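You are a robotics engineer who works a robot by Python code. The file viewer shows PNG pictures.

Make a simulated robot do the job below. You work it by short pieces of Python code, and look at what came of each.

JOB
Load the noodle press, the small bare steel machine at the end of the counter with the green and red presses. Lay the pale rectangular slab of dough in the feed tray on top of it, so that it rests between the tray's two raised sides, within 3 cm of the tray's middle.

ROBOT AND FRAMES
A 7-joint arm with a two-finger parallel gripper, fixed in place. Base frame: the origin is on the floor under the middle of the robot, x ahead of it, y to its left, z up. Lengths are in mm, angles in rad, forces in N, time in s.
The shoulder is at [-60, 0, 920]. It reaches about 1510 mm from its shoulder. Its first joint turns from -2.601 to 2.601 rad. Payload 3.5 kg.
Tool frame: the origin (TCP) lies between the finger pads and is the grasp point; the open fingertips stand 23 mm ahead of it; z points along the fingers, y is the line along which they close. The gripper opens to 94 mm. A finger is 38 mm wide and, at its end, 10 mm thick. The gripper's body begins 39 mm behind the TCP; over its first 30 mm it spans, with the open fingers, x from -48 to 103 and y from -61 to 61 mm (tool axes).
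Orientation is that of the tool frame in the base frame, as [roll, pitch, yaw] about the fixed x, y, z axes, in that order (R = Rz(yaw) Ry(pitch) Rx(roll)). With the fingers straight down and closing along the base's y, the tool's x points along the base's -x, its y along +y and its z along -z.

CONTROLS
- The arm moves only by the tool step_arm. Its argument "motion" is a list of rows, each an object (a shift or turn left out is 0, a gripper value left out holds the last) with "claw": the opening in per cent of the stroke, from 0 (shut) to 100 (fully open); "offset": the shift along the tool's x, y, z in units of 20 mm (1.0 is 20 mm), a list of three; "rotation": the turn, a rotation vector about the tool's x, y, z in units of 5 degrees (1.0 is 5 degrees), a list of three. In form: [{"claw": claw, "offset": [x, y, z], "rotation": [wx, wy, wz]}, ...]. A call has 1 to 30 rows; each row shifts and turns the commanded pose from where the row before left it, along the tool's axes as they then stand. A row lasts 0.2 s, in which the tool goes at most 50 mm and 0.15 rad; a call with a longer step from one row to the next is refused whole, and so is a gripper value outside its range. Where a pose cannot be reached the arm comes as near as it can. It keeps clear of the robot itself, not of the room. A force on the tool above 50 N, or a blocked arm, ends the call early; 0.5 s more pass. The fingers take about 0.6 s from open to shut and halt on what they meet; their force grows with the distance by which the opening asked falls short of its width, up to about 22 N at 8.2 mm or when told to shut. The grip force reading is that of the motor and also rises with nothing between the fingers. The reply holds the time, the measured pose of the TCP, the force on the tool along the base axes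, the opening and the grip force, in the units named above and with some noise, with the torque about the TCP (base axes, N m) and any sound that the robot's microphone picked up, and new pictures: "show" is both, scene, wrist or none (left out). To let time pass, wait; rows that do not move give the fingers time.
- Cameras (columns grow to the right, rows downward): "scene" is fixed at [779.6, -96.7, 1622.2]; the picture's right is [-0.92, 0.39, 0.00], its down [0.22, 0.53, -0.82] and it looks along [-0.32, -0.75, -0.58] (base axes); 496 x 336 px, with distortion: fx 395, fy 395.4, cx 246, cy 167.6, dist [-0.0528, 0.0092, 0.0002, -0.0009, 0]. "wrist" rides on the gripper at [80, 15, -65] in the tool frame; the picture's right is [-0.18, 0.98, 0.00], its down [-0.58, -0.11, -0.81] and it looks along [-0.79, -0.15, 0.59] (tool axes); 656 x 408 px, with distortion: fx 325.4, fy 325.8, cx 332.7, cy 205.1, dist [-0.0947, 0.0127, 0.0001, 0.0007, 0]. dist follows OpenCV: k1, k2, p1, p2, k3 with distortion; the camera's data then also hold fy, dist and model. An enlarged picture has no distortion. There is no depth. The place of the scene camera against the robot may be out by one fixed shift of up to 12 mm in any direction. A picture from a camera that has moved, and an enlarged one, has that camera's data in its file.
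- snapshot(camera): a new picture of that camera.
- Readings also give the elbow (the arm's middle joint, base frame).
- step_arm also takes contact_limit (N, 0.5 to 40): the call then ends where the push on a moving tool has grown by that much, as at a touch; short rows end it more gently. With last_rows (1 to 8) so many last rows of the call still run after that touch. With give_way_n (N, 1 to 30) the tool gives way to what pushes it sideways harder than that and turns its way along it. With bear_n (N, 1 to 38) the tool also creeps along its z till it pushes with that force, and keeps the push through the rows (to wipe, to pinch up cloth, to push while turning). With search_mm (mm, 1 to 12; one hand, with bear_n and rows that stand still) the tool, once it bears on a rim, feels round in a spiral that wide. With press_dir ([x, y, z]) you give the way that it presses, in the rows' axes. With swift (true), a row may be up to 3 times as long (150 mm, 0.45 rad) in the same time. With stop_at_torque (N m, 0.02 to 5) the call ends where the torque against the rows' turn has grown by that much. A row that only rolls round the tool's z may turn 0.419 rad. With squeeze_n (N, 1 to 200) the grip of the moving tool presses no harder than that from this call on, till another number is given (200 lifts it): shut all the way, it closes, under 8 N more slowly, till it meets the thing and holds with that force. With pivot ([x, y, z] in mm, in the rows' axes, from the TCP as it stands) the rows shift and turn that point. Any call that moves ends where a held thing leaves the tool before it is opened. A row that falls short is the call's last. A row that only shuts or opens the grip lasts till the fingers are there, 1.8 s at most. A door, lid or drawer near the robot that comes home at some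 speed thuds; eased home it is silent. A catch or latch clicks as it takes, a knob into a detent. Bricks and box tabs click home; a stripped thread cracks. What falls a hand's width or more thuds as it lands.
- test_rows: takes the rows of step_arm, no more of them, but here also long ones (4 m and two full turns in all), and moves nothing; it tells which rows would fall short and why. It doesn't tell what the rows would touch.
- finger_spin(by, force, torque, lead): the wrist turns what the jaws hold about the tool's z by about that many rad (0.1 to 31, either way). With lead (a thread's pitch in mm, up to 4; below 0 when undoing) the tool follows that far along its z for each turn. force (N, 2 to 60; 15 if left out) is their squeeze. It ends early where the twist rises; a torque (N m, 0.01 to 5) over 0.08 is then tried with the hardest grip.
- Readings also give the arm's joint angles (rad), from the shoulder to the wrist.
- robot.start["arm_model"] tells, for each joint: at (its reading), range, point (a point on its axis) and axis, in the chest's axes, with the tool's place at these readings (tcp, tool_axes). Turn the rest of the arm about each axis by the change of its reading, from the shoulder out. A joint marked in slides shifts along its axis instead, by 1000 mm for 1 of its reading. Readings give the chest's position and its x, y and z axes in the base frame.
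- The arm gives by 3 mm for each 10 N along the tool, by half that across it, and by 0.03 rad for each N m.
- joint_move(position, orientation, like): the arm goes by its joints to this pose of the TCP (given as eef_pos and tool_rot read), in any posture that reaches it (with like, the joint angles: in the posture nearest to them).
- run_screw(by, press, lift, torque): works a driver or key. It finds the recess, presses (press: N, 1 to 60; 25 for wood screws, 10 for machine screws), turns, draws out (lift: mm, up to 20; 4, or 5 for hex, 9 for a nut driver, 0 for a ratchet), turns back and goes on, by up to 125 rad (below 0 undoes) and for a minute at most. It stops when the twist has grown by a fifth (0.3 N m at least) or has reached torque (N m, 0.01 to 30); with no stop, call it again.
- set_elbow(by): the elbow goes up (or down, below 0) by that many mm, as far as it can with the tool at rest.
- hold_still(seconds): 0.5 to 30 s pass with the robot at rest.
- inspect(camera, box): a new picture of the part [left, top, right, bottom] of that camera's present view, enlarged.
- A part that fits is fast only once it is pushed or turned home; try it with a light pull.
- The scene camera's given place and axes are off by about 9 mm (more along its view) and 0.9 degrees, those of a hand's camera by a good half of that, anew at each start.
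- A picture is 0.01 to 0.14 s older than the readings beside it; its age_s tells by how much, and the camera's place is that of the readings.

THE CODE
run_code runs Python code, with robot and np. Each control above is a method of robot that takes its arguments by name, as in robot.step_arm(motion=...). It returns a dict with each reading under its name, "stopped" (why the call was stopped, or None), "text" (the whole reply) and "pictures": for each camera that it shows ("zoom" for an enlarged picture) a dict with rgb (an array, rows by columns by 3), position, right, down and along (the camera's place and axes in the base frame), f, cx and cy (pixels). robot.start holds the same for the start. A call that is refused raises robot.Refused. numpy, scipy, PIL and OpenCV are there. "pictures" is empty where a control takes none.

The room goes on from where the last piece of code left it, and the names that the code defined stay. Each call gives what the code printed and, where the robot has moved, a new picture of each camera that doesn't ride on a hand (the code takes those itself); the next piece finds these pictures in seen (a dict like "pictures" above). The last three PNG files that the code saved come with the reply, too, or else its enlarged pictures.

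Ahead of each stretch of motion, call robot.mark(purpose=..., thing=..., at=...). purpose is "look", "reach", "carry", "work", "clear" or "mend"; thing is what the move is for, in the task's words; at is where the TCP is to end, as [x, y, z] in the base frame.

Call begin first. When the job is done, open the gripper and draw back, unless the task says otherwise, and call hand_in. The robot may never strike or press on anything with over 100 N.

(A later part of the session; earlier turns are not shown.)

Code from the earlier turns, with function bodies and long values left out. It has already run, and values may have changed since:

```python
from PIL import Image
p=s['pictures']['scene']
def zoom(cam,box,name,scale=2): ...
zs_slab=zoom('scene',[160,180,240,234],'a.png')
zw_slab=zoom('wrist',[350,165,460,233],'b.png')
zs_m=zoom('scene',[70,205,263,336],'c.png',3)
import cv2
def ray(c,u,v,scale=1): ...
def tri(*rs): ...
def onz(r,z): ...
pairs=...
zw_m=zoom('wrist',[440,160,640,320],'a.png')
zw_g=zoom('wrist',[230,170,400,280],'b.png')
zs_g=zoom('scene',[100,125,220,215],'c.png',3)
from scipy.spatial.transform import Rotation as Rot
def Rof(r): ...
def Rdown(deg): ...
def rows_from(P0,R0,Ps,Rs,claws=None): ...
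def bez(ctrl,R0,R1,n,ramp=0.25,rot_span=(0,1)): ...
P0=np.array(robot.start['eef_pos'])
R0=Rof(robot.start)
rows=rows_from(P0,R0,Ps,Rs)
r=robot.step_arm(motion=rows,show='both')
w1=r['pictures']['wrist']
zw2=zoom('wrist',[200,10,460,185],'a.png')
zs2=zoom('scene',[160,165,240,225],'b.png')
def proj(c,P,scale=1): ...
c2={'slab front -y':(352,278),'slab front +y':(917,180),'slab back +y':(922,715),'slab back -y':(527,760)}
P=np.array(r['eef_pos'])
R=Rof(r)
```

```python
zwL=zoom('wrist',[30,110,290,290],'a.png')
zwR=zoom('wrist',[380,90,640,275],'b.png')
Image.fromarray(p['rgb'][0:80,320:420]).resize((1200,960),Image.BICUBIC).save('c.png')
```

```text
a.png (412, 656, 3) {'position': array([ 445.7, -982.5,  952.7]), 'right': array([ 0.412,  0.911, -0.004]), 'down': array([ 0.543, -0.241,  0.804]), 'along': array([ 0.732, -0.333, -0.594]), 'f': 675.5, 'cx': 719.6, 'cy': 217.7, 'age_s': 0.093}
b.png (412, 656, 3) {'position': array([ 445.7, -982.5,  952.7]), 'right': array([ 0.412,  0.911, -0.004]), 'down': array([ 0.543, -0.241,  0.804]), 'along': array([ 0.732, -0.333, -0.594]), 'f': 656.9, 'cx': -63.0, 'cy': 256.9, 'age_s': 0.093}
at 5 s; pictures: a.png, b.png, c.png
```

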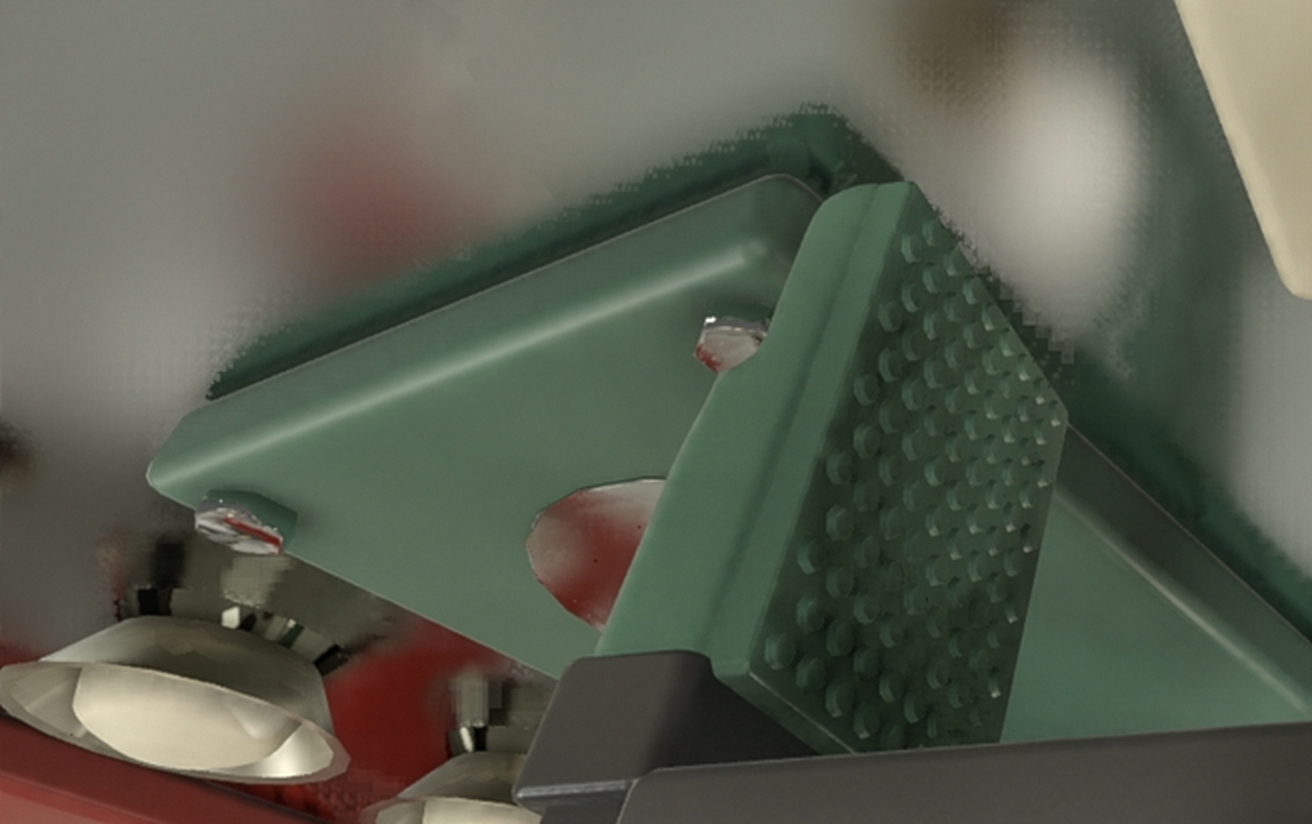

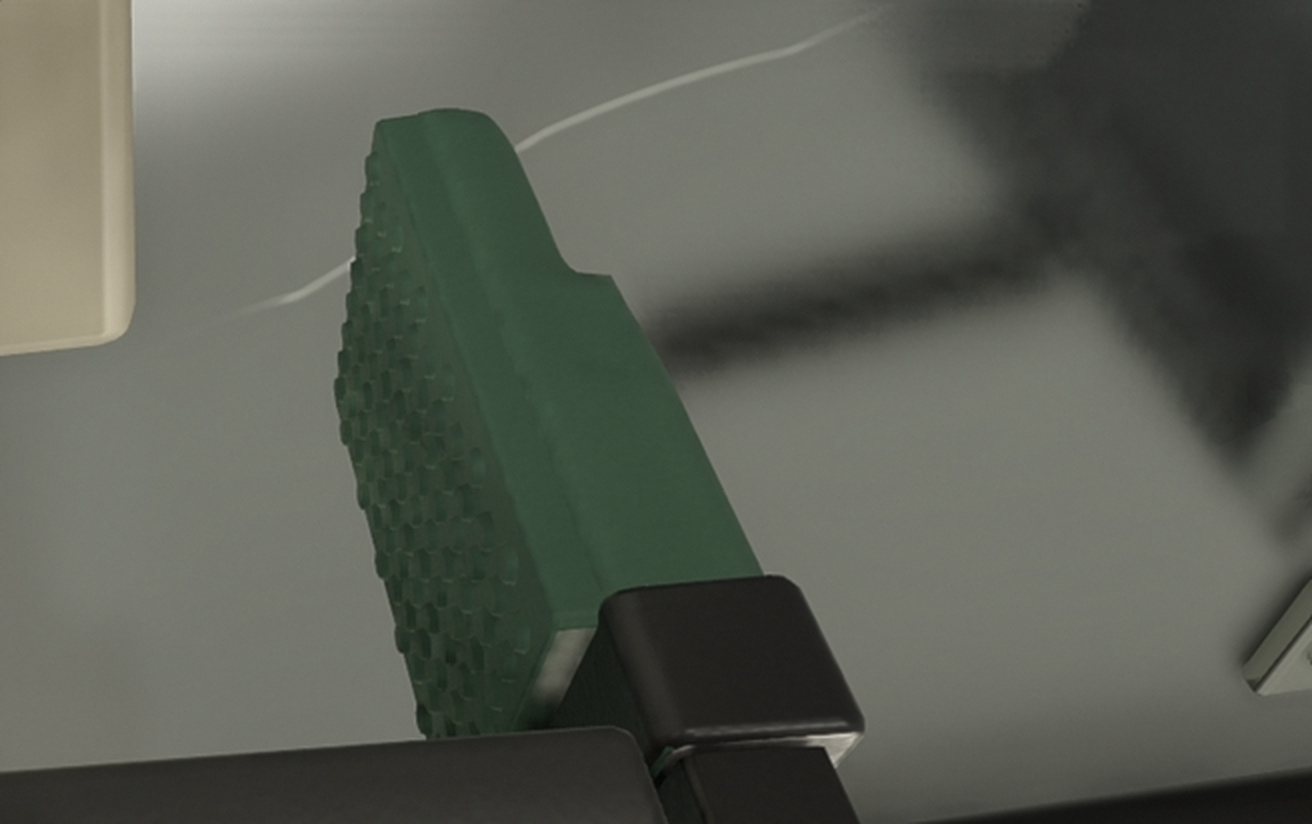

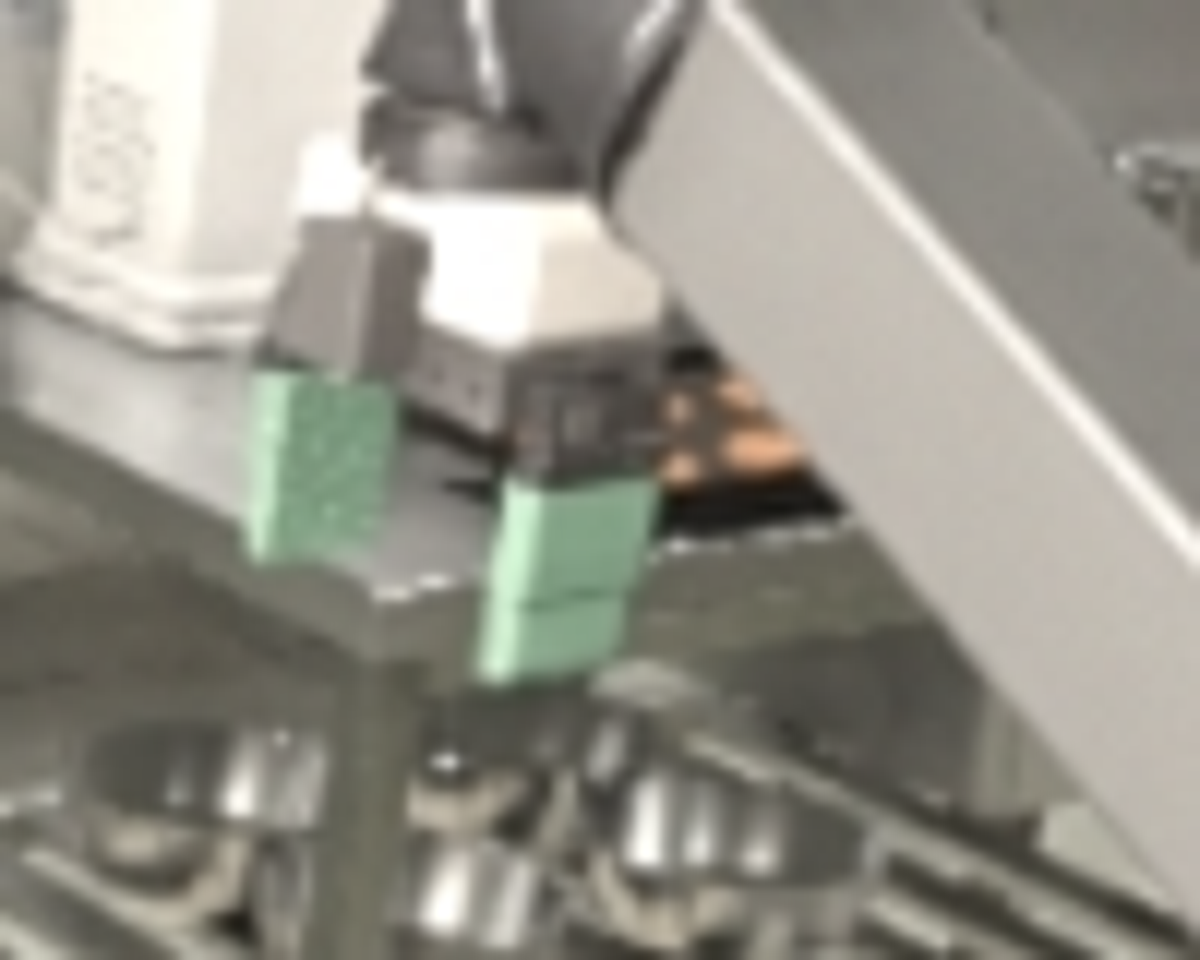

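```python
from scipy.optimize import least_squares
P1=np.array(r['eef_pos']);R1=Rof(r)
def corr(c,x):
    M=np.array([c['right'],c['down'],c['along']]).T
    M2=M@Rot.from_rotvec(np.radians(x[3:6])).as_matrix()
    d=dict(c);d['position']=c['position']+M@x[:3];d['right'],d['down'],d['along']=M2.T
    return d
# (cam, type, pixel, scale, point, sigma_mm)
known=[]
for q,c,px in [([19,-47.5,23],zwL,(912,181)),([-19,-47.5,23],zwL,(1068,415)),([19,47.5,23],zwR,(377,120)),([-19,47.5,23],zwR,(340,395))]:
    known.append((c,'w',px,2,P1+R1.apply(q),0.7))
known+= [(zs2,'s',(624,427),2,P1+R1.apply([19,56,22.5]),1.2),(zs2,'s',(481,442),2,P1+R1.apply([-19,56,22.5]),1.2)]
for q,px in [([19,56,22.5],(612,668)),([-19,56,22.5],(505,688)),([-19,-47,23],(272,563))]:
    known.append((p,'s',(320*12+px[0],px[1]),12,P0+R0.apply(q),2.5))
obs={}
for k in c2:
    a,b=pairs[k]; obs[k]=[(zs_slab,'s',a,2,1.8),(zw_slab,'w',b,2,2.5),(zw2,'w',c2[k],2,1.0)]
obs['gb1']=[(zs_slab,'s',(351,18),2,1),(zw_slab,'w',(76,553),2,2),(zwL,'w',(733,352),2,1.2)]
obs['gb2']=[(zs_g,'s',(941,405),3,1),(zw_g,'w',(600,342),2,2),(zwL,'w',(238,532),2,1.2)]
obs['gb3']=[(zs_g,'s',(360,798),3,1),(zw_g,'w',(1029,593),2,2)]
obs['tin']=[(zs_g,'s',(943,217),3,1),(zw_g,'w',(230,307),2,2),(zwL,'w',(173,722),2,2)]
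obs['mb']=[(zs_m,'s',(1433,836),3,1),(zw_m,'w',(838,120),2,2.5)]
def angres(c,px,sc,P):
    o,d=ray(c,*px,sc);v=P-o
    e=v-d*(v@d)
    return e
def solve():
    keys=list(obs)
    X0=np.concatenate([np.zeros(12)]+[tri(*[ray(o[0],*o[2],o[3]) for o in obs[k]])[0] for k in keys])
    def f(X):
        cs={'s':X[:6],'w':X[6:12]}
        res=[X[:6]/[9,9,14,.6,.6,.6],X[6:12]/[4,4,7,.35,.35,.35]]
        for c,t,px,sc,P,sg in known: res.append(angres(corr(c,cs[t]),px,sc,P)/sg)
        pts={k:X[12+3*i:15+3*i] for i,k in enumerate(keys)}
        for k in keys:
            for c,t,px,sc,sg in obs[k]: res.append(angres(corr(c,cs[t]),px,sc,pts[k])/sg)
        for grp in (list(c2),['gb1','gb2','gb3']):
            zz=np.array([pts[k][2] for k in grp]);res.append((zz-zz.mean())/0.5)
        return np.concatenate(res)
    S=least_squares(f,X0)
    cov=np.linalg.inv(S.jac.T@S.jac);sd=np.sqrt(np.diag(cov))
    print('cost',S.cost,'scene',S.x[:6],'wrist',S.x[6:12])
    pts={k:S.x[12+3*i:15+3*i] for i,k in enumerate(keys)}
    for i,k in enumerate(keys): print(k,pts[k],sd[12+3*i:15+3*i])
    print(np.round(S.fun[12:12+3*len(known)].reshape(-1,3),1))
    return S.x[:6],S.x[6:12],pts
xs,xw,pts=solve()
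Q=np.array([pts[k] for k in c2]);print(Q.mean(0))
a=(Q[2]+Q[3]-Q[0]-Q[1])/2;b=(Q[1]+Q[2]-Q[0]-Q[3])/2
print(np.linalg.norm(a),np.degrees(np.arctan2(a[1],a[0])),np.linalg.norm(b),np.degrees(np.arctan2(b[1],b[0]))-90)
```

```text
cost 554.1185595053814 scene [ 38.762 -20.893 -20.799  -0.723  -1.163   0.389] wrist [  0.387  -2.117 -18.543   0.141  -0.273   0.102]
slab front -y [  495.748 -1044.73    809.435] [1.094 1.224 1.329]
slab front +y [ 510.633 -984.286  809.453] [1.15  1.02  1.317]
slab back +y [  589.427 -1006.467   809.216] [1.439 1.062 1.3  ]
slab back -y [  574.154 -1065.829   809.261] [1.378 1.288 1.31 ]
gb1 [  540.949 -1152.442   818.903] [1.077 1.691 1.431]
gb2 [  543.281 -1285.436   818.671] [1.247 2.196 1.45 ]
gb3 [  757.806 -1150.599   819.027] [1.592 2.092 1.486]
tin [  527.152 -1390.118   822.758] [1.558 2.599 2.05 ]
mb [ 528.506 -581.995  815.082] [1.909 1.949 2.958]
[[ 0.8  0.7 -0.2]
 [ 1.2  1.2 -0. ]
 [-0.4 -0.9 -0.4]
 [ 0.3 -1.5  0.3]
 [-0.8 -0.2  0.5]
 [-1.7  0.1  0.3]
 [-2.   1.5  0.4]
 [-0.9  0.6  0.2]
 [-1.7  1.3 -0.2]]
[  542.49  -1025.328   809.341]
81.52522884442608 -15.393611343092674 61.77167526104409 -14.128952571954045
at 5 s; pictures: none, as the robot has not moved
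```

```python
for k in obs:
    print(k,[np.round(np.linalg.norm(angres(corr(c,xs if t=='s' else xw),px,sc,pts[k])),1) for c,t,px,sc,sg in obs[k]], 'raw',tri(*[ray(o[0],*o[2],o[3]) for o in obs[k]]))
for c,t,px,sc,P,sg in known: print(t,angres(c,px,sc,P),proj(c,P,sc),px)
```

```text
slab front -y [np.float64(0.2), np.float64(4.2), np.float64(0.5)] raw (array([  506.465, -1044.779,   810.645]), [1.9, 1.2, 1.9])
slab front +y [np.float64(1.6), np.float64(4.1), np.float64(0.1)] raw (array([ 520.888, -987.254,  809.285]), [3.1, 2.3, 3.2])
slab back +y [np.float64(2.0), np.float64(3.8), np.float64(1.0)] raw (array([  599.078, -1007.806,   807.256]), [2.3, 4.1, 4.6])
slab back -y [np.float64(2.1), np.float64(4.0), np.float64(1.2)] raw (array([  583.444, -1065.287,   808.798]), [1.6, 2.9, 3.5])
gb1 [np.float64(1.6), np.float64(5.9), np.float64(3.5)] raw (array([  549.332, -1147.332,   819.909]), [1.9, 2.0, 3.3])
gb2 [np.float64(3.6), np.float64(5.6), np.float64(6.0)] raw (array([  551.482, -1277.645,   817.988]), [2.1, 1.6, 3.0])
gb3 [np.float64(0.6), np.float64(1.7)] raw (array([  761.618, -1145.909,   819.267]), [1.2, 1.2])
tin [np.float64(8.1), np.float64(27.5), np.float64(52.4)] raw (array([  549.644, -1393.744,   812.144]), [27.4, 26.2, 46.4])
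mb [np.float64(1.7), np.float64(10.5)] raw (array([ 544.65 , -590.742,  813.364]), [1.9, 1.9])
w [-7.496 -2.68  -2.403] [829.87  108.535] (912, 181)
w [-3.906 -2.636 -1.411] [1026.712  389.708] (1068, 415)
w [-4.602  7.207 -3.239] [460.527  11.5  ] (377, 120)
w [-1.313  5.548 -1.533] [393.785 359.171] (340, 395)
s [-13.004   0.902   3.259] [670.611 407.792] (624, 427)
s [-13.346   0.654   2.991] [529.013 422.583] (481, 442)
s [-19.165  13.22    7.454] [4548.892  647.225] (4452, 668)
s [-17.009  10.759   7.456] [4429.687  665.008] (4345, 688)
s [-18.414  11.481   5.558] [4195.489  547.743] (4112, 563)
at 5 s; pictures: none, as the robot has not moved
```

```python
obs['tin']=obs['tin'][:2]
obs['tin2']=[(zs_g,'s',(692,272),3,1.5),(zw_g,'w',(317,440),2,2),(zwL,'w',(173,722),2,2)]
xs,xw,pts=solve()
Q=np.array([pts[k] for k in c2]);print(Q.mean(0))
a=(Q[2]+Q[3]-Q[0]-Q[1])/2;b=(Q[1]+Q[2]-Q[0]-Q[3])/2
print(np.linalg.norm(a),np.degrees(np.arctan2(a[1],a[0])),np.linalg.norm(b),np.degrees(np.arctan2(b[1],b[0]))-90)
for k in obs:
    print(k,[float(np.round(np.linalg.norm(angres(corr(c,xs if t=='s' else xw),px,sc,pts[k])),1)) for c,t,px,sc,sg in obs[k]])
```

```text
cost 12.02242861092638 scene [-0.974 -3.46  -8.061  0.068  0.737  0.599] wrist [  0.565  -1.972 -16.49    0.265  -0.265  -0.198]
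slab front -y [  494.166 -1043.563   812.121] [1.088 1.214 1.306]
slab front +y [ 508.917 -984.56   812.055] [1.142 1.015 1.294]
slab back +y [  585.612 -1006.075   811.864] [1.424 1.054 1.276]
slab back -y [  570.417 -1063.88    812.016] [1.361 1.272 1.285]
gb1 [  535.444 -1147.081   823.555] [1.062 1.644 1.388]
gb2 [  535.978 -1277.086   823.523] [1.223 2.124 1.407]
gb3 [  746.755 -1147.269   823.497] [1.563 2.065 1.444]
tin [  500.987 -1402.548   816.912] [1.727 2.608 2.281]
mb [ 535.635 -588.293  811.931] [1.921 1.948 2.94 ]
tin2 [  590.632 -1402.97    816.486] [1.79  2.703 2.178]
[[-0.4  0.1 -0.4]
 [ 0.5  0.4  0.1]
 [-0.4  0.1 -0.4]
 [ 0.6 -0.9  0.8]
 [-0.   0.  -0. ]
 [-0.4  0.4 -0.3]
 [-0.8  0.5  0.5]
 [ 0.  -0.2  0.5]
 [ 0.   0.1 -0.4]]
[  539.778 -1024.519   812.014]
79.28180228719229 -15.297145487769336 60.29316780819317 -14.379747583924356
slab front -y [2.4, 0.9, 0.7]
slab front +y [2.8, 1.3, 0.8]
slab back +y [2.1, 1.1, 0.6]
slab back -y [0.4, 0.9, 0.2]
gb1 [0.3, 1.0, 0.5]
gb2 [0.2, 0.2, 0.3]
gb3 [0.1, 0.6]
tin [0.1, 0.2]
mb [0.0, 0.2]
tin2 [0.5, 0.7, 0.9]
at 5 s; pictures: none, as the robot has not moved
```

```python
Rg=Rdown(-14.7)
G=np.array([540,-1024.7,825.5])
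Ps,Rs=bez([P1,[G[0],G[1],868],G+[0,0,25],G],R1,Rg,7,ramp=0.4,rot_span=(0,0.6))
robot.mark(purpose='reach',thing='slab of dough',at=[float(a) for a in G])
r=robot.step_arm(motion=rows_from(P1,R1,Ps,Rs),show='wrist')
print(r['text'])
w2=r['pictures']['wrist']
Image.fromarray(w2['rgb']).resize((1312,816),Image.LANCZOS).save('w.png')
zs3=zoom('scene',[160,175,240,229],'b.png')
```

```text
t: 6.8
eef_pos: [538.1, -1022.9, 831.1]
tool_rot: [3.125, 0.004, 2.883]
wrist_force: [-0.6, -1.7, 14.6]
wrist_torque: [0.66, -0.01, 0.02]
grip_width: 93.7
grip_force: 0.1
joint angles: [1.044, 1.642, 0.326, 0.321, 0.012, -1.651, -0.784]
elbow: [484.7, -937.9, 997.2]
joints allow a turn about the tool's z of: [3.665, -2.094]
chest position: [-60.9, -2.0, 919.8]
chest axes: [[1.0, 0.0, 0.0006], [0.0, 1.0, 0.0009], [-0.0006, -0.0009, 1.0]]
b.png (331, 496, 3) {'position': array([ 779.6,  -96.7, 1622.2]), 'right': array([-0.922,  0.386,  0.   ]), 'down': array([ 0.223,  0.532, -0.817]), 'along': array([-0.316, -0.754, -0.576]), 'f': 2412.8, 'cx': 529.8, 'cy': -45.1, 'age_s': 0.081}
at 7 s; pictures: scene, w.png, b.png
```

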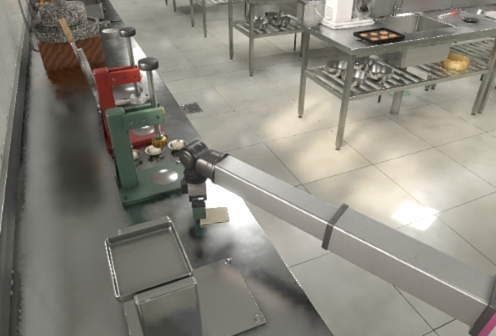

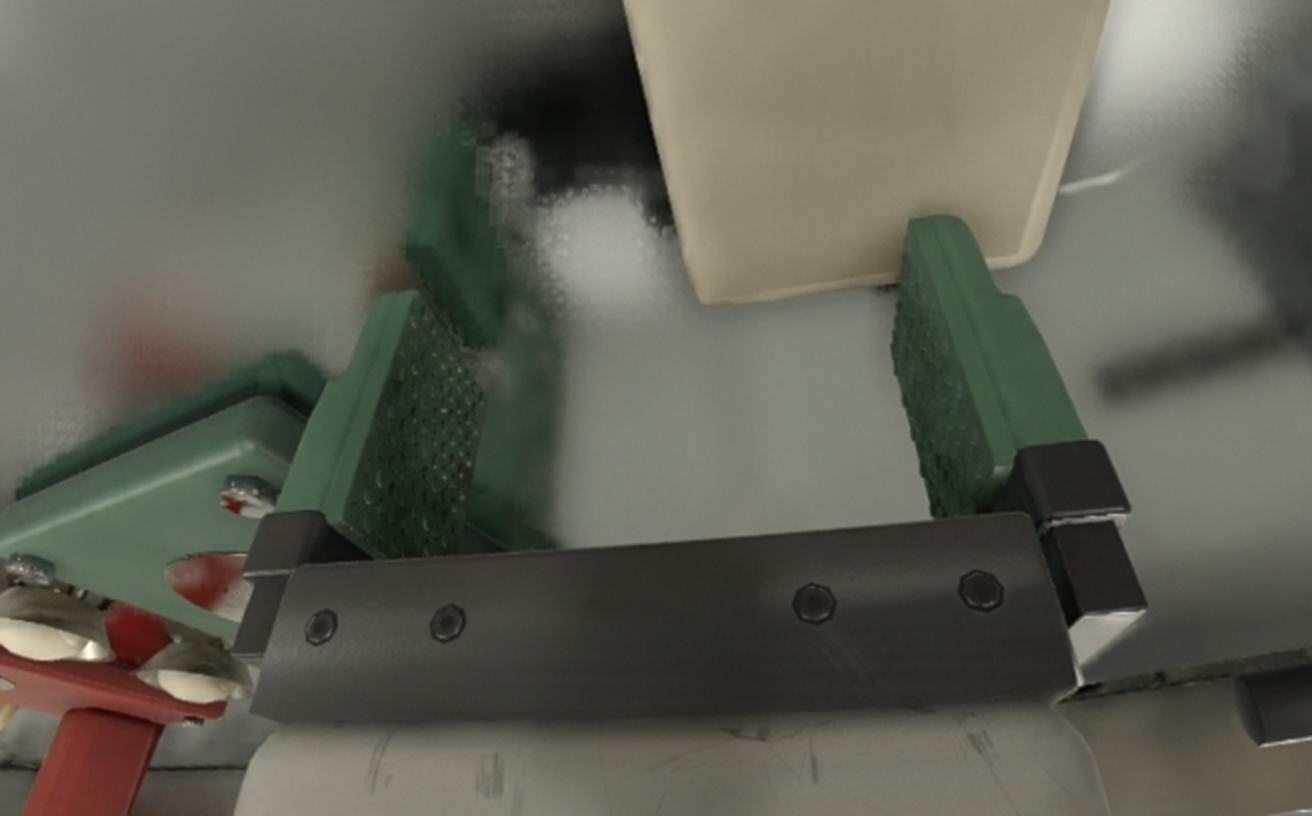

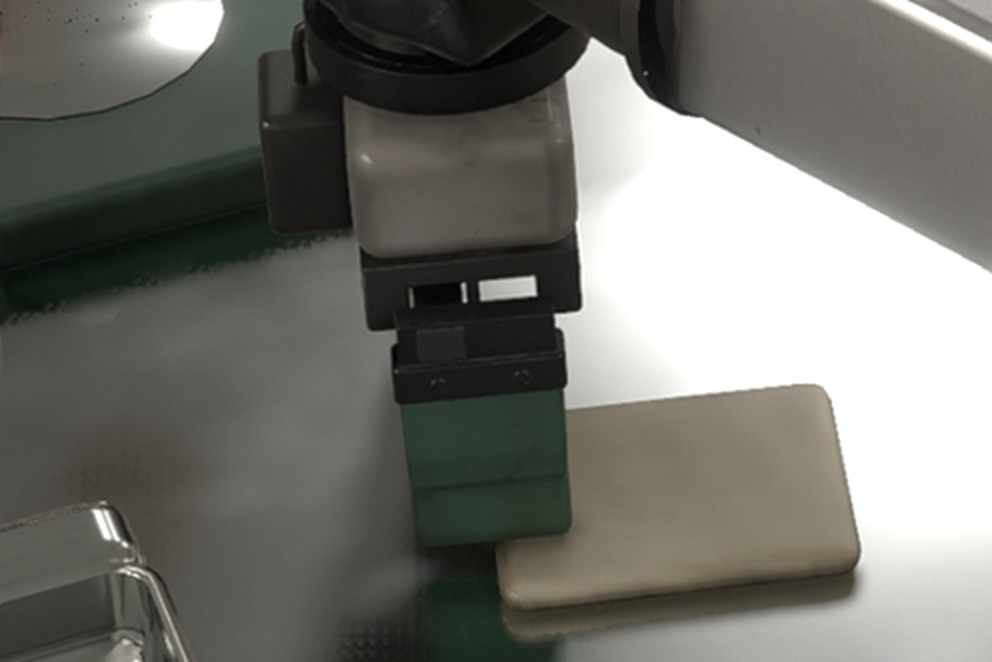

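```python
P2=np.array(r['eef_pos']);R2=Rof(r)
print('tip on slab',P2+R2.apply([15,52,23]),'other',P2+R2.apply([19,-47,23]))
W=corr(w2,xw);S3=corr(zs3,xs);S0=corr(zs_slab,xs)
for z in (809,811):
    print('wrist',z,[onz(ray(W,*q,2),z) for q in [(712,297),(1020,253),(645,10),(1088,10)]])
    old=np.array([onz(ray(S0,*q,2),z) for q in [(625,230),(645,378),(330,408),(320,260)]])
    new=np.array([onz(ray(S3,*q,2),z) for q in [(812,389),(841,535),(518,571)]])
    print(old,old.mean(0));print(new,(new[0]+new[2])/2,new-old[:3])
# mirror image of the free fingertip gives the counter height
T=P2+R2.apply([19,-47.5,23]);o,d=ray(W,441,243,2)
t=((T-o)[:2]@d[:2])/(d[:2]@d[:2]);M=o+t*d;print(T,M,(T[2]+M[2])/2)
zw3=zoom('wrist',[150,40,350,200],'a.png')
```

```text
tip on slab [ 537.078 -968.454  808.906] other [  507.904 -1063.128   807.248]
wrist 809 [array([  537.446, -1011.958,   809.   ]), array([ 552.102, -953.544,  809.   ]), array([ 482.817, -999.399,  809.   ]), array([ 508.183, -941.823,  809.   ])]
[[  491.459 -1047.066   809.   ]
 [  506.541  -988.986   809.   ]
 [  583.726 -1010.386   809.   ]
 [  569.351 -1067.784   809.   ]] [  537.769 -1028.555   809.   ]
[[ 460.337 -990.309  809.   ]
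 [ 473.851 -935.594  809.   ]
 [ 551.84  -955.582  809.   ]] [ 506.088 -972.945  809.   ] [[-31.122  56.757   0.   ]
 [-32.69   53.392   0.   ]
 [-31.887  54.804   0.   ]]
wrist 811 [array([  535.636, -1011.328,   811.   ]), array([ 549.987, -954.129,  811.   ]), array([ 482.145, -999.03 ,  811.   ]), array([ 506.982, -942.653,  811.   ])]
[[  492.167 -1044.74    811.   ]
 [  507.213  -986.802   811.   ]
 [  584.21  -1008.15    811.   ]
 [  569.869 -1065.408   811.   ]] [  538.365 -1026.275   811.   ]
[[ 461.122 -988.121  811.   ]
 [ 474.603 -933.54   811.   ]
 [ 552.401 -953.48   811.   ]] [ 506.761 -970.8    811.   ] [[-31.046  56.619  -0.   ]
 [-32.61   53.262  -0.   ]
 [-31.809  54.67    0.   ]]
[  507.776 -1063.611   807.239] [  509.87  -1062.066   795.019] 801.1292870903753
a.png (412, 656, 3) {'position': array([ 463.4, -988.3,  896.9]), 'right': array([0.429, 0.903, 0.014]), 'down': array([ 0.529, -0.264,  0.807]), 'along': array([ 0.732, -0.339, -0.591]), 'f': 789.0, 'cx': 541.4, 'cy': 423.7, 'age_s': 0.088}
at 7 s; pictures: a.png
```

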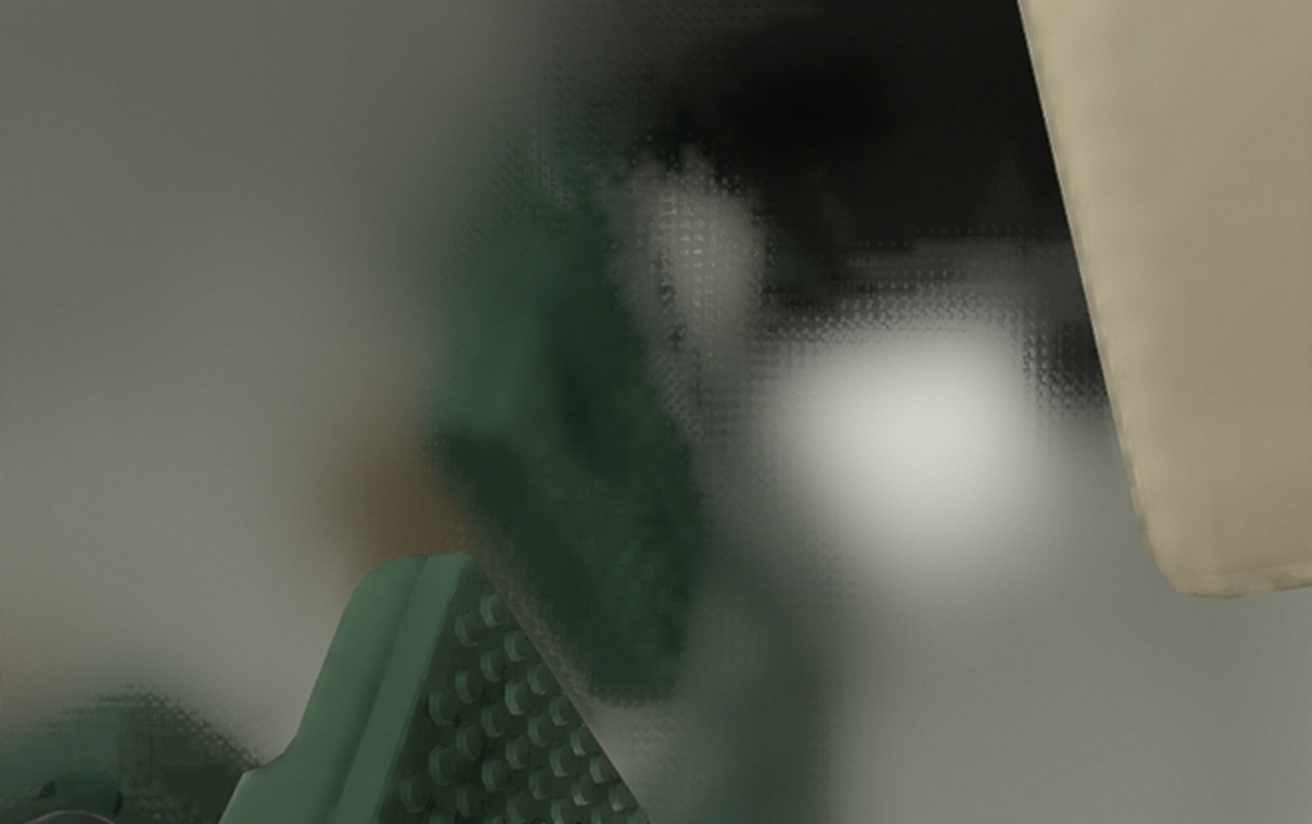

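```python
o,d=ray(corr(zw3,xw),508,432,2)
t=((T-o)[:2]@d[:2])/(d[:2]@d[:2]);M=o+t*d;print('counter',(T[2]+M[2])/2)
G2=np.array([506,-971.8,824.5])
H=np.array([G2[0],G2[1],852])
Ps,Rs=bez([G,G+[0,0,30],G+[0,0,38],H+[0,0,8],H],Rg,Rg,9,ramp=0.35)
print(np.array(Ps))
robot.mark(purpose='mend',thing='slab of dough',at=[float(a) for a in H])
r=robot.step_arm(motion=rows_from(G,Rg,Ps,Rs),show='wrist')
print(r['text'])
w3=r['pictures']['wrist']
Image.fromarray(w3['rgb']).resize((1312,816),Image.LANCZOS).save('w.png')
zs4=zoom('scene',[170,180,250,234],'b.png')
```

```text
counter 801.418903182145
[[  539.997 -1024.696   828.702]
 [  539.816 -1024.414   837.519]
 [  537.851 -1021.356   849.124]
 [  532.138 -1012.468   856.252]
 [  525.243 -1001.739   858.466]
 [  518.232  -990.831   858.434]
 [  511.637  -980.57    856.91 ]
 [  507.095  -973.504   854.297]
 [  506.     -971.8     852.   ]]
t: 8.9
eef_pos: [504.8, -969.4, 852.8]
tool_rot: [-3.14, 0.005, 2.885]
wrist_force: [0.0, 1.1, -0.2]
wrist_torque: [0.0, 0.05, 0.01]
grip_width: 93.9
grip_force: 0.0
joint angles: [1.044, 1.665, 0.295, 0.29, 0.002, -1.66, -0.785]
elbow: [456.0, -879.9, 1017.8]
joints allow a turn about the tool's z of: [3.665, -2.094]
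chest position: [-60.7, -2.5, 919.8]
chest axes: [[1.0, 0.0, 0.0004], [0.0, 1.0, 0.0014], [-0.0004, -0.0014, 1.0]]
b.png (331, 496, 3) {'position': array([ 779.6,  -96.7, 1622.2]), 'right': array([-0.922,  0.386,  0.   ]), 'down': array([ 0.223,  0.532, -0.817]), 'along': array([-0.316, -0.754, -0.576]), 'f': 2412.8, 'cx': 468.4, 'cy': -75.8, 'age_s': 0.069}
at 9 s; pictures: scene, w.png, b.png
```

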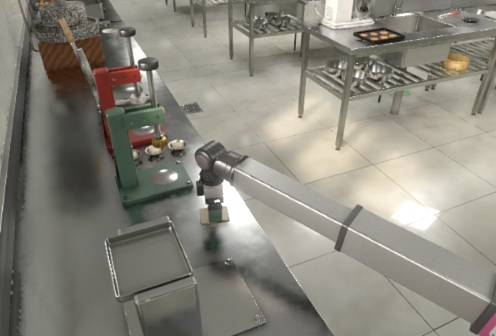

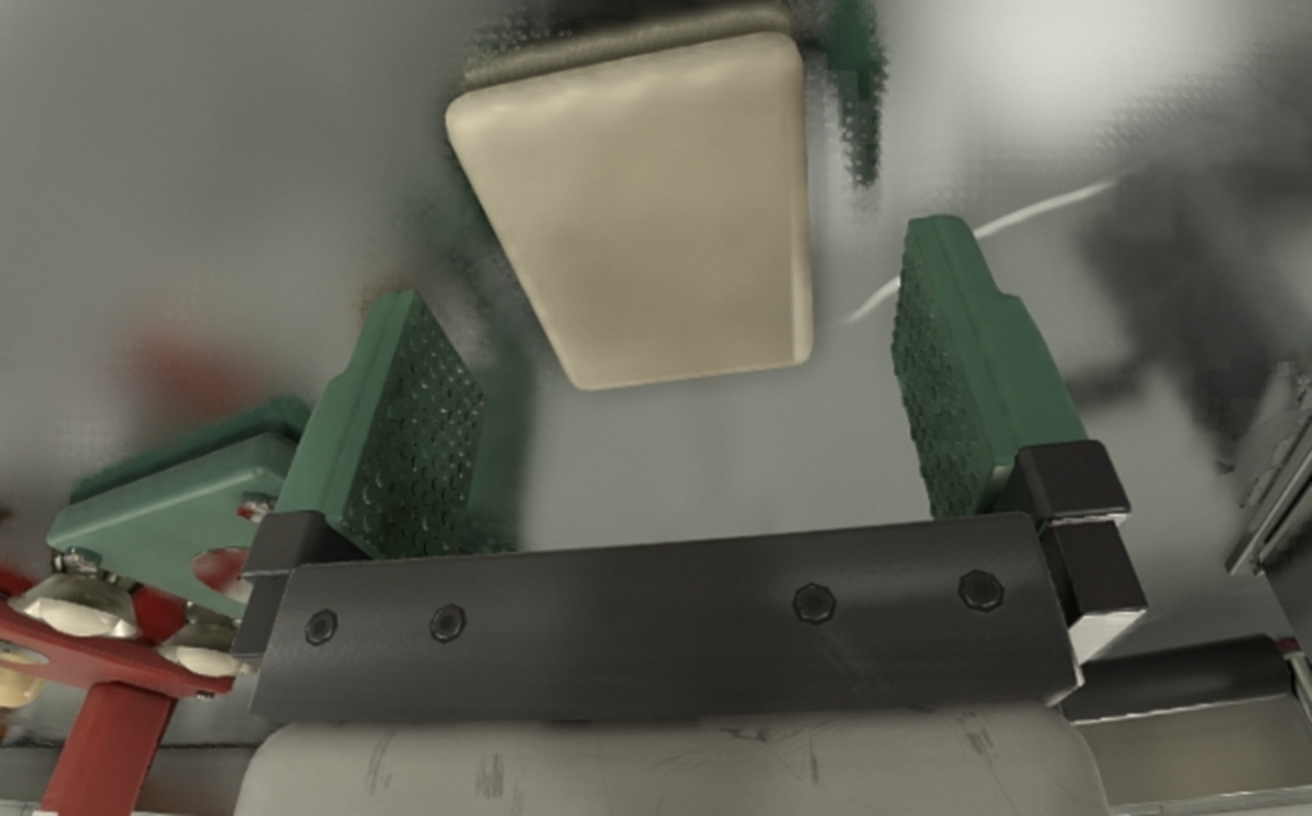

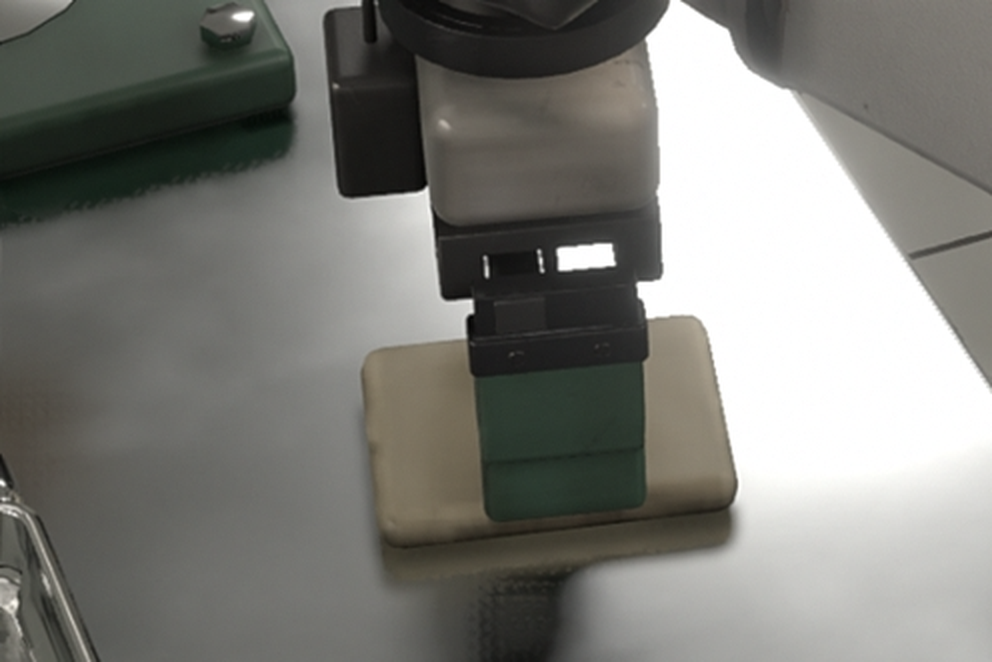

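```python
P3=np.array(r['eef_pos']);R3=Rof(r)
W=corr(w3,xw)
Q=np.array([onz(ray(W,*q,2),812) for q in [(472,140),(783,76),(795,358),(585,385)]]);print(Q,Q.mean(0),R3.inv().apply(Q.mean(0)-P3))
a=(Q[2]+Q[3]-Q[0]-Q[1])/2;b=(Q[1]+Q[2]-Q[0]-Q[3])/2
print(np.linalg.norm(a),np.degrees(np.arctan2(a[1],a[0])),np.linalg.norm(b),np.degrees(np.arctan2(b[1],b[0]))-90)
Sm=corr(zs_m,xs);Wm=corr(zw_m,xw)
print('plate top front',tri(ray(Sm,960,562,3),ray(Wm,905,622,2)))
print('tray corner',tri(ray(Sm,937,505,3),ray(Wm,868,630,2)))
for z in (1000,1015,1030):
    print(z,np.array([onz(ray(Sm,*q,3),z) for q in [(288,258),(787,115),(947,508),(372,695)]]))
```

```text
[[  461.487  -989.982   812.   ]
 [  475.098  -932.65    812.   ]
 [  549.22   -952.752   812.   ]
 [  535.565 -1009.246   812.   ]] [ 505.343 -971.158  812.   ] [-0.767 -1.497 40.807]
76.66968930921263 -14.875729452141904 58.522840986678396 -13.470937581184245
plate top front (array([ 675.873, -588.065, 1015.425]), [1.0, 1.0])
tray corner (array([ 676.178, -605.749, 1018.3  ]), [0.8, 0.8])
1000 [[ 821.763 -786.705 1000.   ]
 [ 669.905 -787.765 1000.   ]
 [ 670.423 -618.124 1000.   ]
 [ 822.246 -619.436 1000.   ]]
1015 [[ 820.822 -770.175 1015.   ]
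 [ 672.582 -771.21  1015.   ]
 [ 673.087 -605.611 1015.   ]
 [ 821.294 -606.892 1015.   ]]
1030 [[ 819.881 -753.646 1030.   ]
 [ 675.259 -754.656 1030.   ]
 [ 675.752 -593.097 1030.   ]
 [ 820.341 -594.347 1030.   ]]
at 9 s; pictures: none, as the robot has not moved
```

```python
G2=np.array([505.3,-971,825.0])
Ps,Rs=bez([P3,G2],R3,R3,6,ramp=0.2)
robot.mark(purpose='reach',thing='slab of dough',at=[float(a) for a in G2])
r=robot.step_arm(motion=rows_from(P3,R3,Ps,Rs),contact_limit=4,show='wrist')
print(r['text'])
w4=r['pictures']['wrist']
Image.fromarray(w4['rgb']).resize((1312,816),Image.LANCZOS).save('w0.png')
# is the slab still between the fingers?
W=corr(w4,xw);ok=True
for q in Q:
    u,v=proj(W,Q.mean(0)+0.75*(q-Q.mean(0)));c=w4['rgb'][int(v)-2:int(v)+3,int(u)-2:int(u)+3].reshape(-1,3).mean(0)
    print(u,v,c);ok&=bool(c[0]-c[2]>20 and c[0]>c[1])
if ok and not r['stopped'] and r['eef_pos'][2]<827:
    r=robot.step_arm(motion=[{'claw':0}],squeeze_n=6,show='wrist')
    print(r['text'])
    w5=r['pictures']['wrist']
    Image.fromarray(w5['rgb']).resize((1312,816),Image.LANCZOS).save('w.png')
zs5=zoom('scene',[170,185,250,239],'b.png')
```

```text
t: 10.7
eef_pos: [506.3, -972.4, 824.6]
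tool_rot: [-3.14, 0.005, 2.885]
wrist_force: [0.1, -0.7, 0.1]
wrist_torque: [-0.01, -0.02, 0.04]
grip_width: 93.9
grip_force: 0.0
joint angles: [1.044, 1.641, 0.295, 0.29, 0.002, -1.635, -0.787]
elbow: [455.0, -882.5, 992.2]
joints allow a turn about the tool's z of: [3.665, -2.094]
chest position: [-60.7, -2.5, 919.8]
chest axes: [[1.0, 0.0, 0.0004], [0.0, 1.0, 0.0014], [-0.0004, -0.0014, 1.0]]
254.8072783781298 128.1491351179071 [156.36 149.04 125.16]
385.02302083850526 105.87467235523222 [130.2  122.12 100.08]
391.6458843169439 209.5599729181319 [135.76 128.92 108.8 ]
299.6664353071422 219.98807701992826 [133.84 125.92 103.4 ]
t: 13.3
eef_pos: [504.5, -971.7, 825.7]
tool_rot: [3.14, 0.006, 2.882]
wrist_force: [0.3, 0.2, 1.8]
mean force: [0.17, -0.22, 0.26]
wrist_torque: [-0.02, -0.02, -0.04]
grip_width: 65.3
grip_force: 2.7
joint angles: [1.044, 1.642, 0.295, 0.29, 0.005, -1.639, -0.785]
elbow: [456.6, -885.3, 991.5]
joints allow a turn about the tool's z of: [3.665, -2.094]
chest position: [-60.8, -2.4, 919.8]
chest axes: [[1.0, 0.0, 0.0004], [0.0, 1.0, 0.0013], [-0.0004, -0.0013, 1.0]]
b.png (331, 496, 3) {'position': array([ 779.6,  -96.7, 1622.2]), 'right': array([-0.922,  0.386,  0.   ]), 'down': array([ 0.223,  0.532, -0.817]), 'along': array([-0.316, -0.754, -0.576]), 'f': 2412.8, 'cx': 468.4, 'cy': -106.4, 'age_s': 0.079}
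at 13 s; pictures: scene, w0.png, w.png, b.png
```

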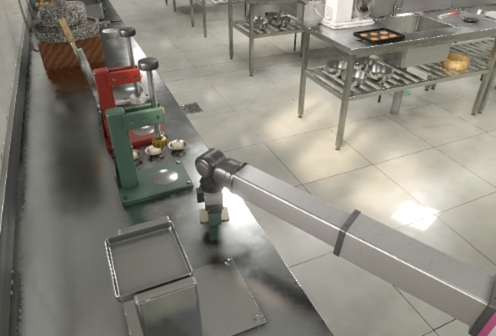

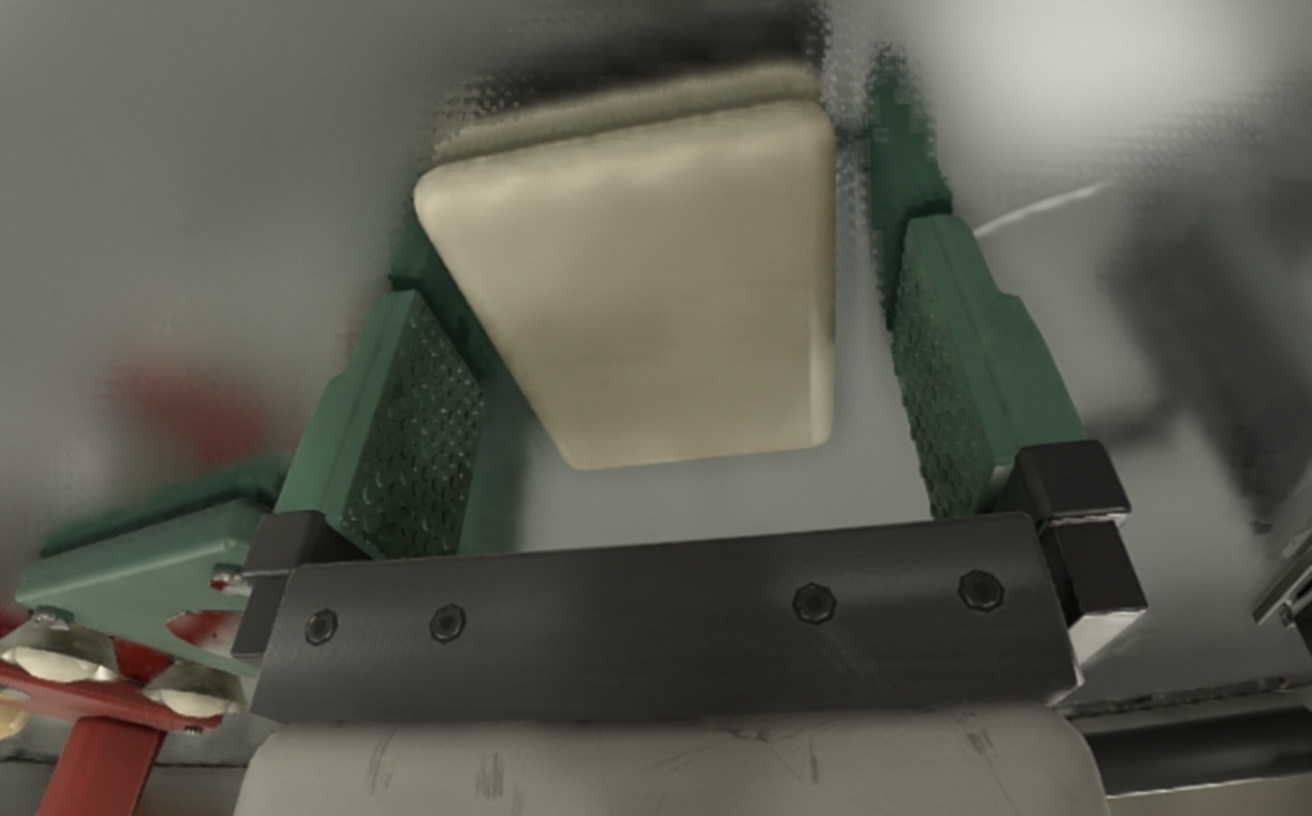

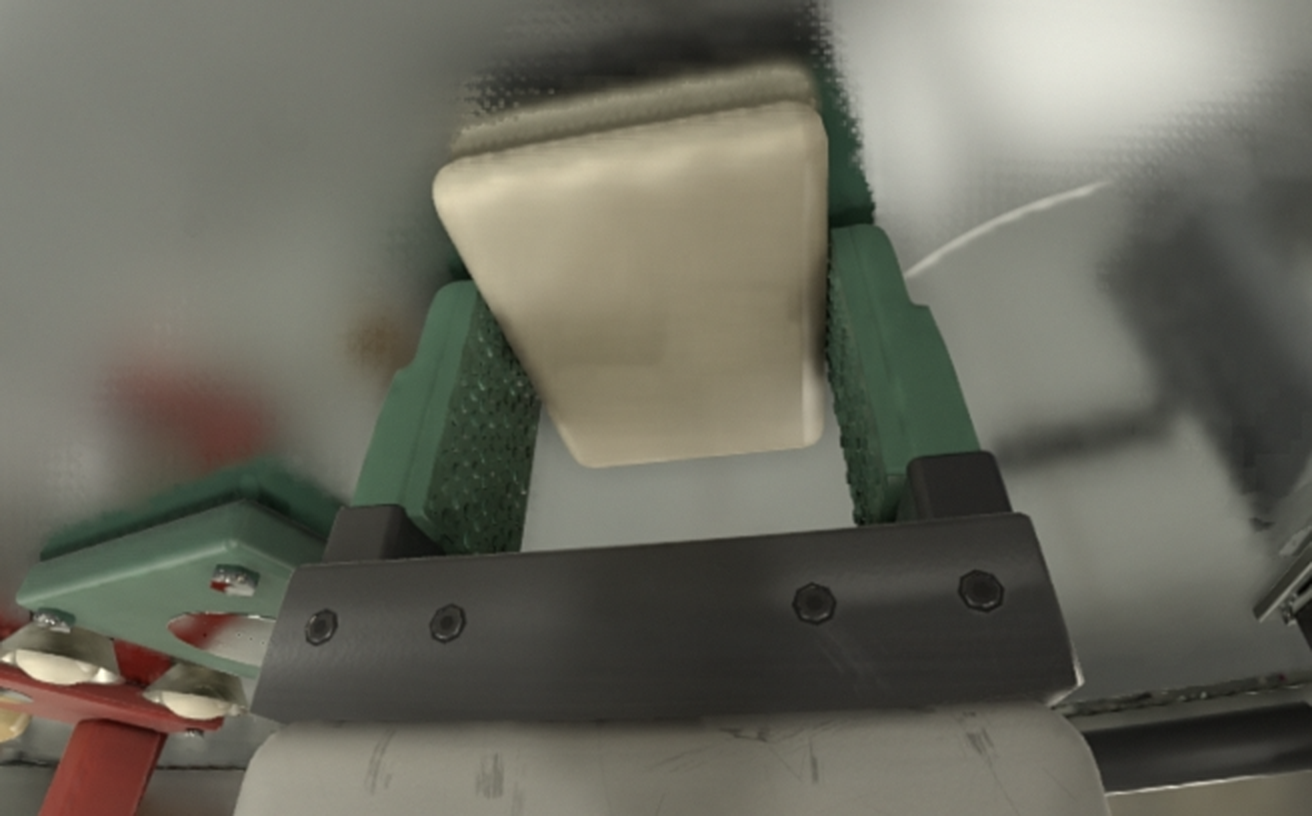

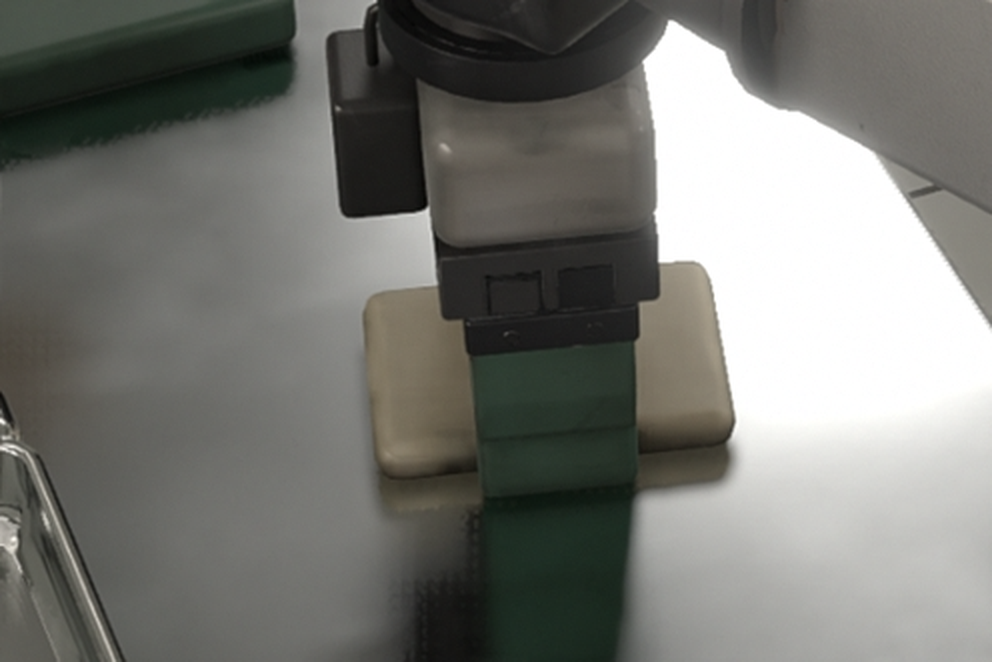

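```python
zs_m2=zoom('scene',[70,205,263,336],'c.png',3)
print('crank end',tri(ray(Wm,167,458,2),ray(corr(w3,xw),1062,692,2),ray(corr(w2,xw),1245,712,2)))
P5=np.array(r['eef_pos']);R5=Rof(r)
Rt=Rdown(0)
H2=np.array([712,-725,1083.])
Ps,Rs=bez([G2,G2+[0,0,170],[520,-953,1110],[630,-825,1115],H2],R5,Rt,20,ramp=0.3,rot_span=(0.1,0.9))
print(np.round(Ps))
rows=rows_from(G2,R5,Ps,Rs)
print(robot.test_rows(motion=rows)['text'])
ww=robot.snapshot(camera='wrist')['pictures']['wrist']
Image.fromarray(ww['rgb']).resize((1312,816),Image.LANCZOS).save('w.png')
```

```text
c.png (331, 496, 3) {'position': array([ 779.6,  -96.7, 1622.2]), 'right': array([-0.922,  0.386,  0.   ]), 'down': array([ 0.223,  0.532, -0.817]), 'along': array([-0.316, -0.754, -0.576]), 'f': 975.1, 'cx': 447.7, 'cy': -92.4, 'age_s': 0.079}
crank end (array([ 730.149, -899.89 ,  868.999]), [1.3, 2.3, 1.9])
[[ 505. -971.  829.]
 [ 505. -971.  842.]
 [ 506. -971.  862.]
 [ 506. -970.  888.]
 [ 508. -968.  918.]
 [ 512. -964.  950.]
 [ 517. -957.  981.]
 [ 526. -947. 1011.]
 [ 537. -933. 1038.]
 [ 553. -915. 1061.]
 [ 571. -893. 1077.]
 [ 591. -870. 1088.]
 [ 612. -845. 1095.]
 [ 633. -820. 1097.]
 [ 653. -796. 1097.]
 [ 673. -772. 1094.]
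 [ 689. -753. 1091.]
 [ 702. -738. 1087.]
 [ 709. -728. 1084.]
 [ 712. -725. 1083.]]
every row is in reach
at 13 s; pictures: scene, c.png, w.png
```

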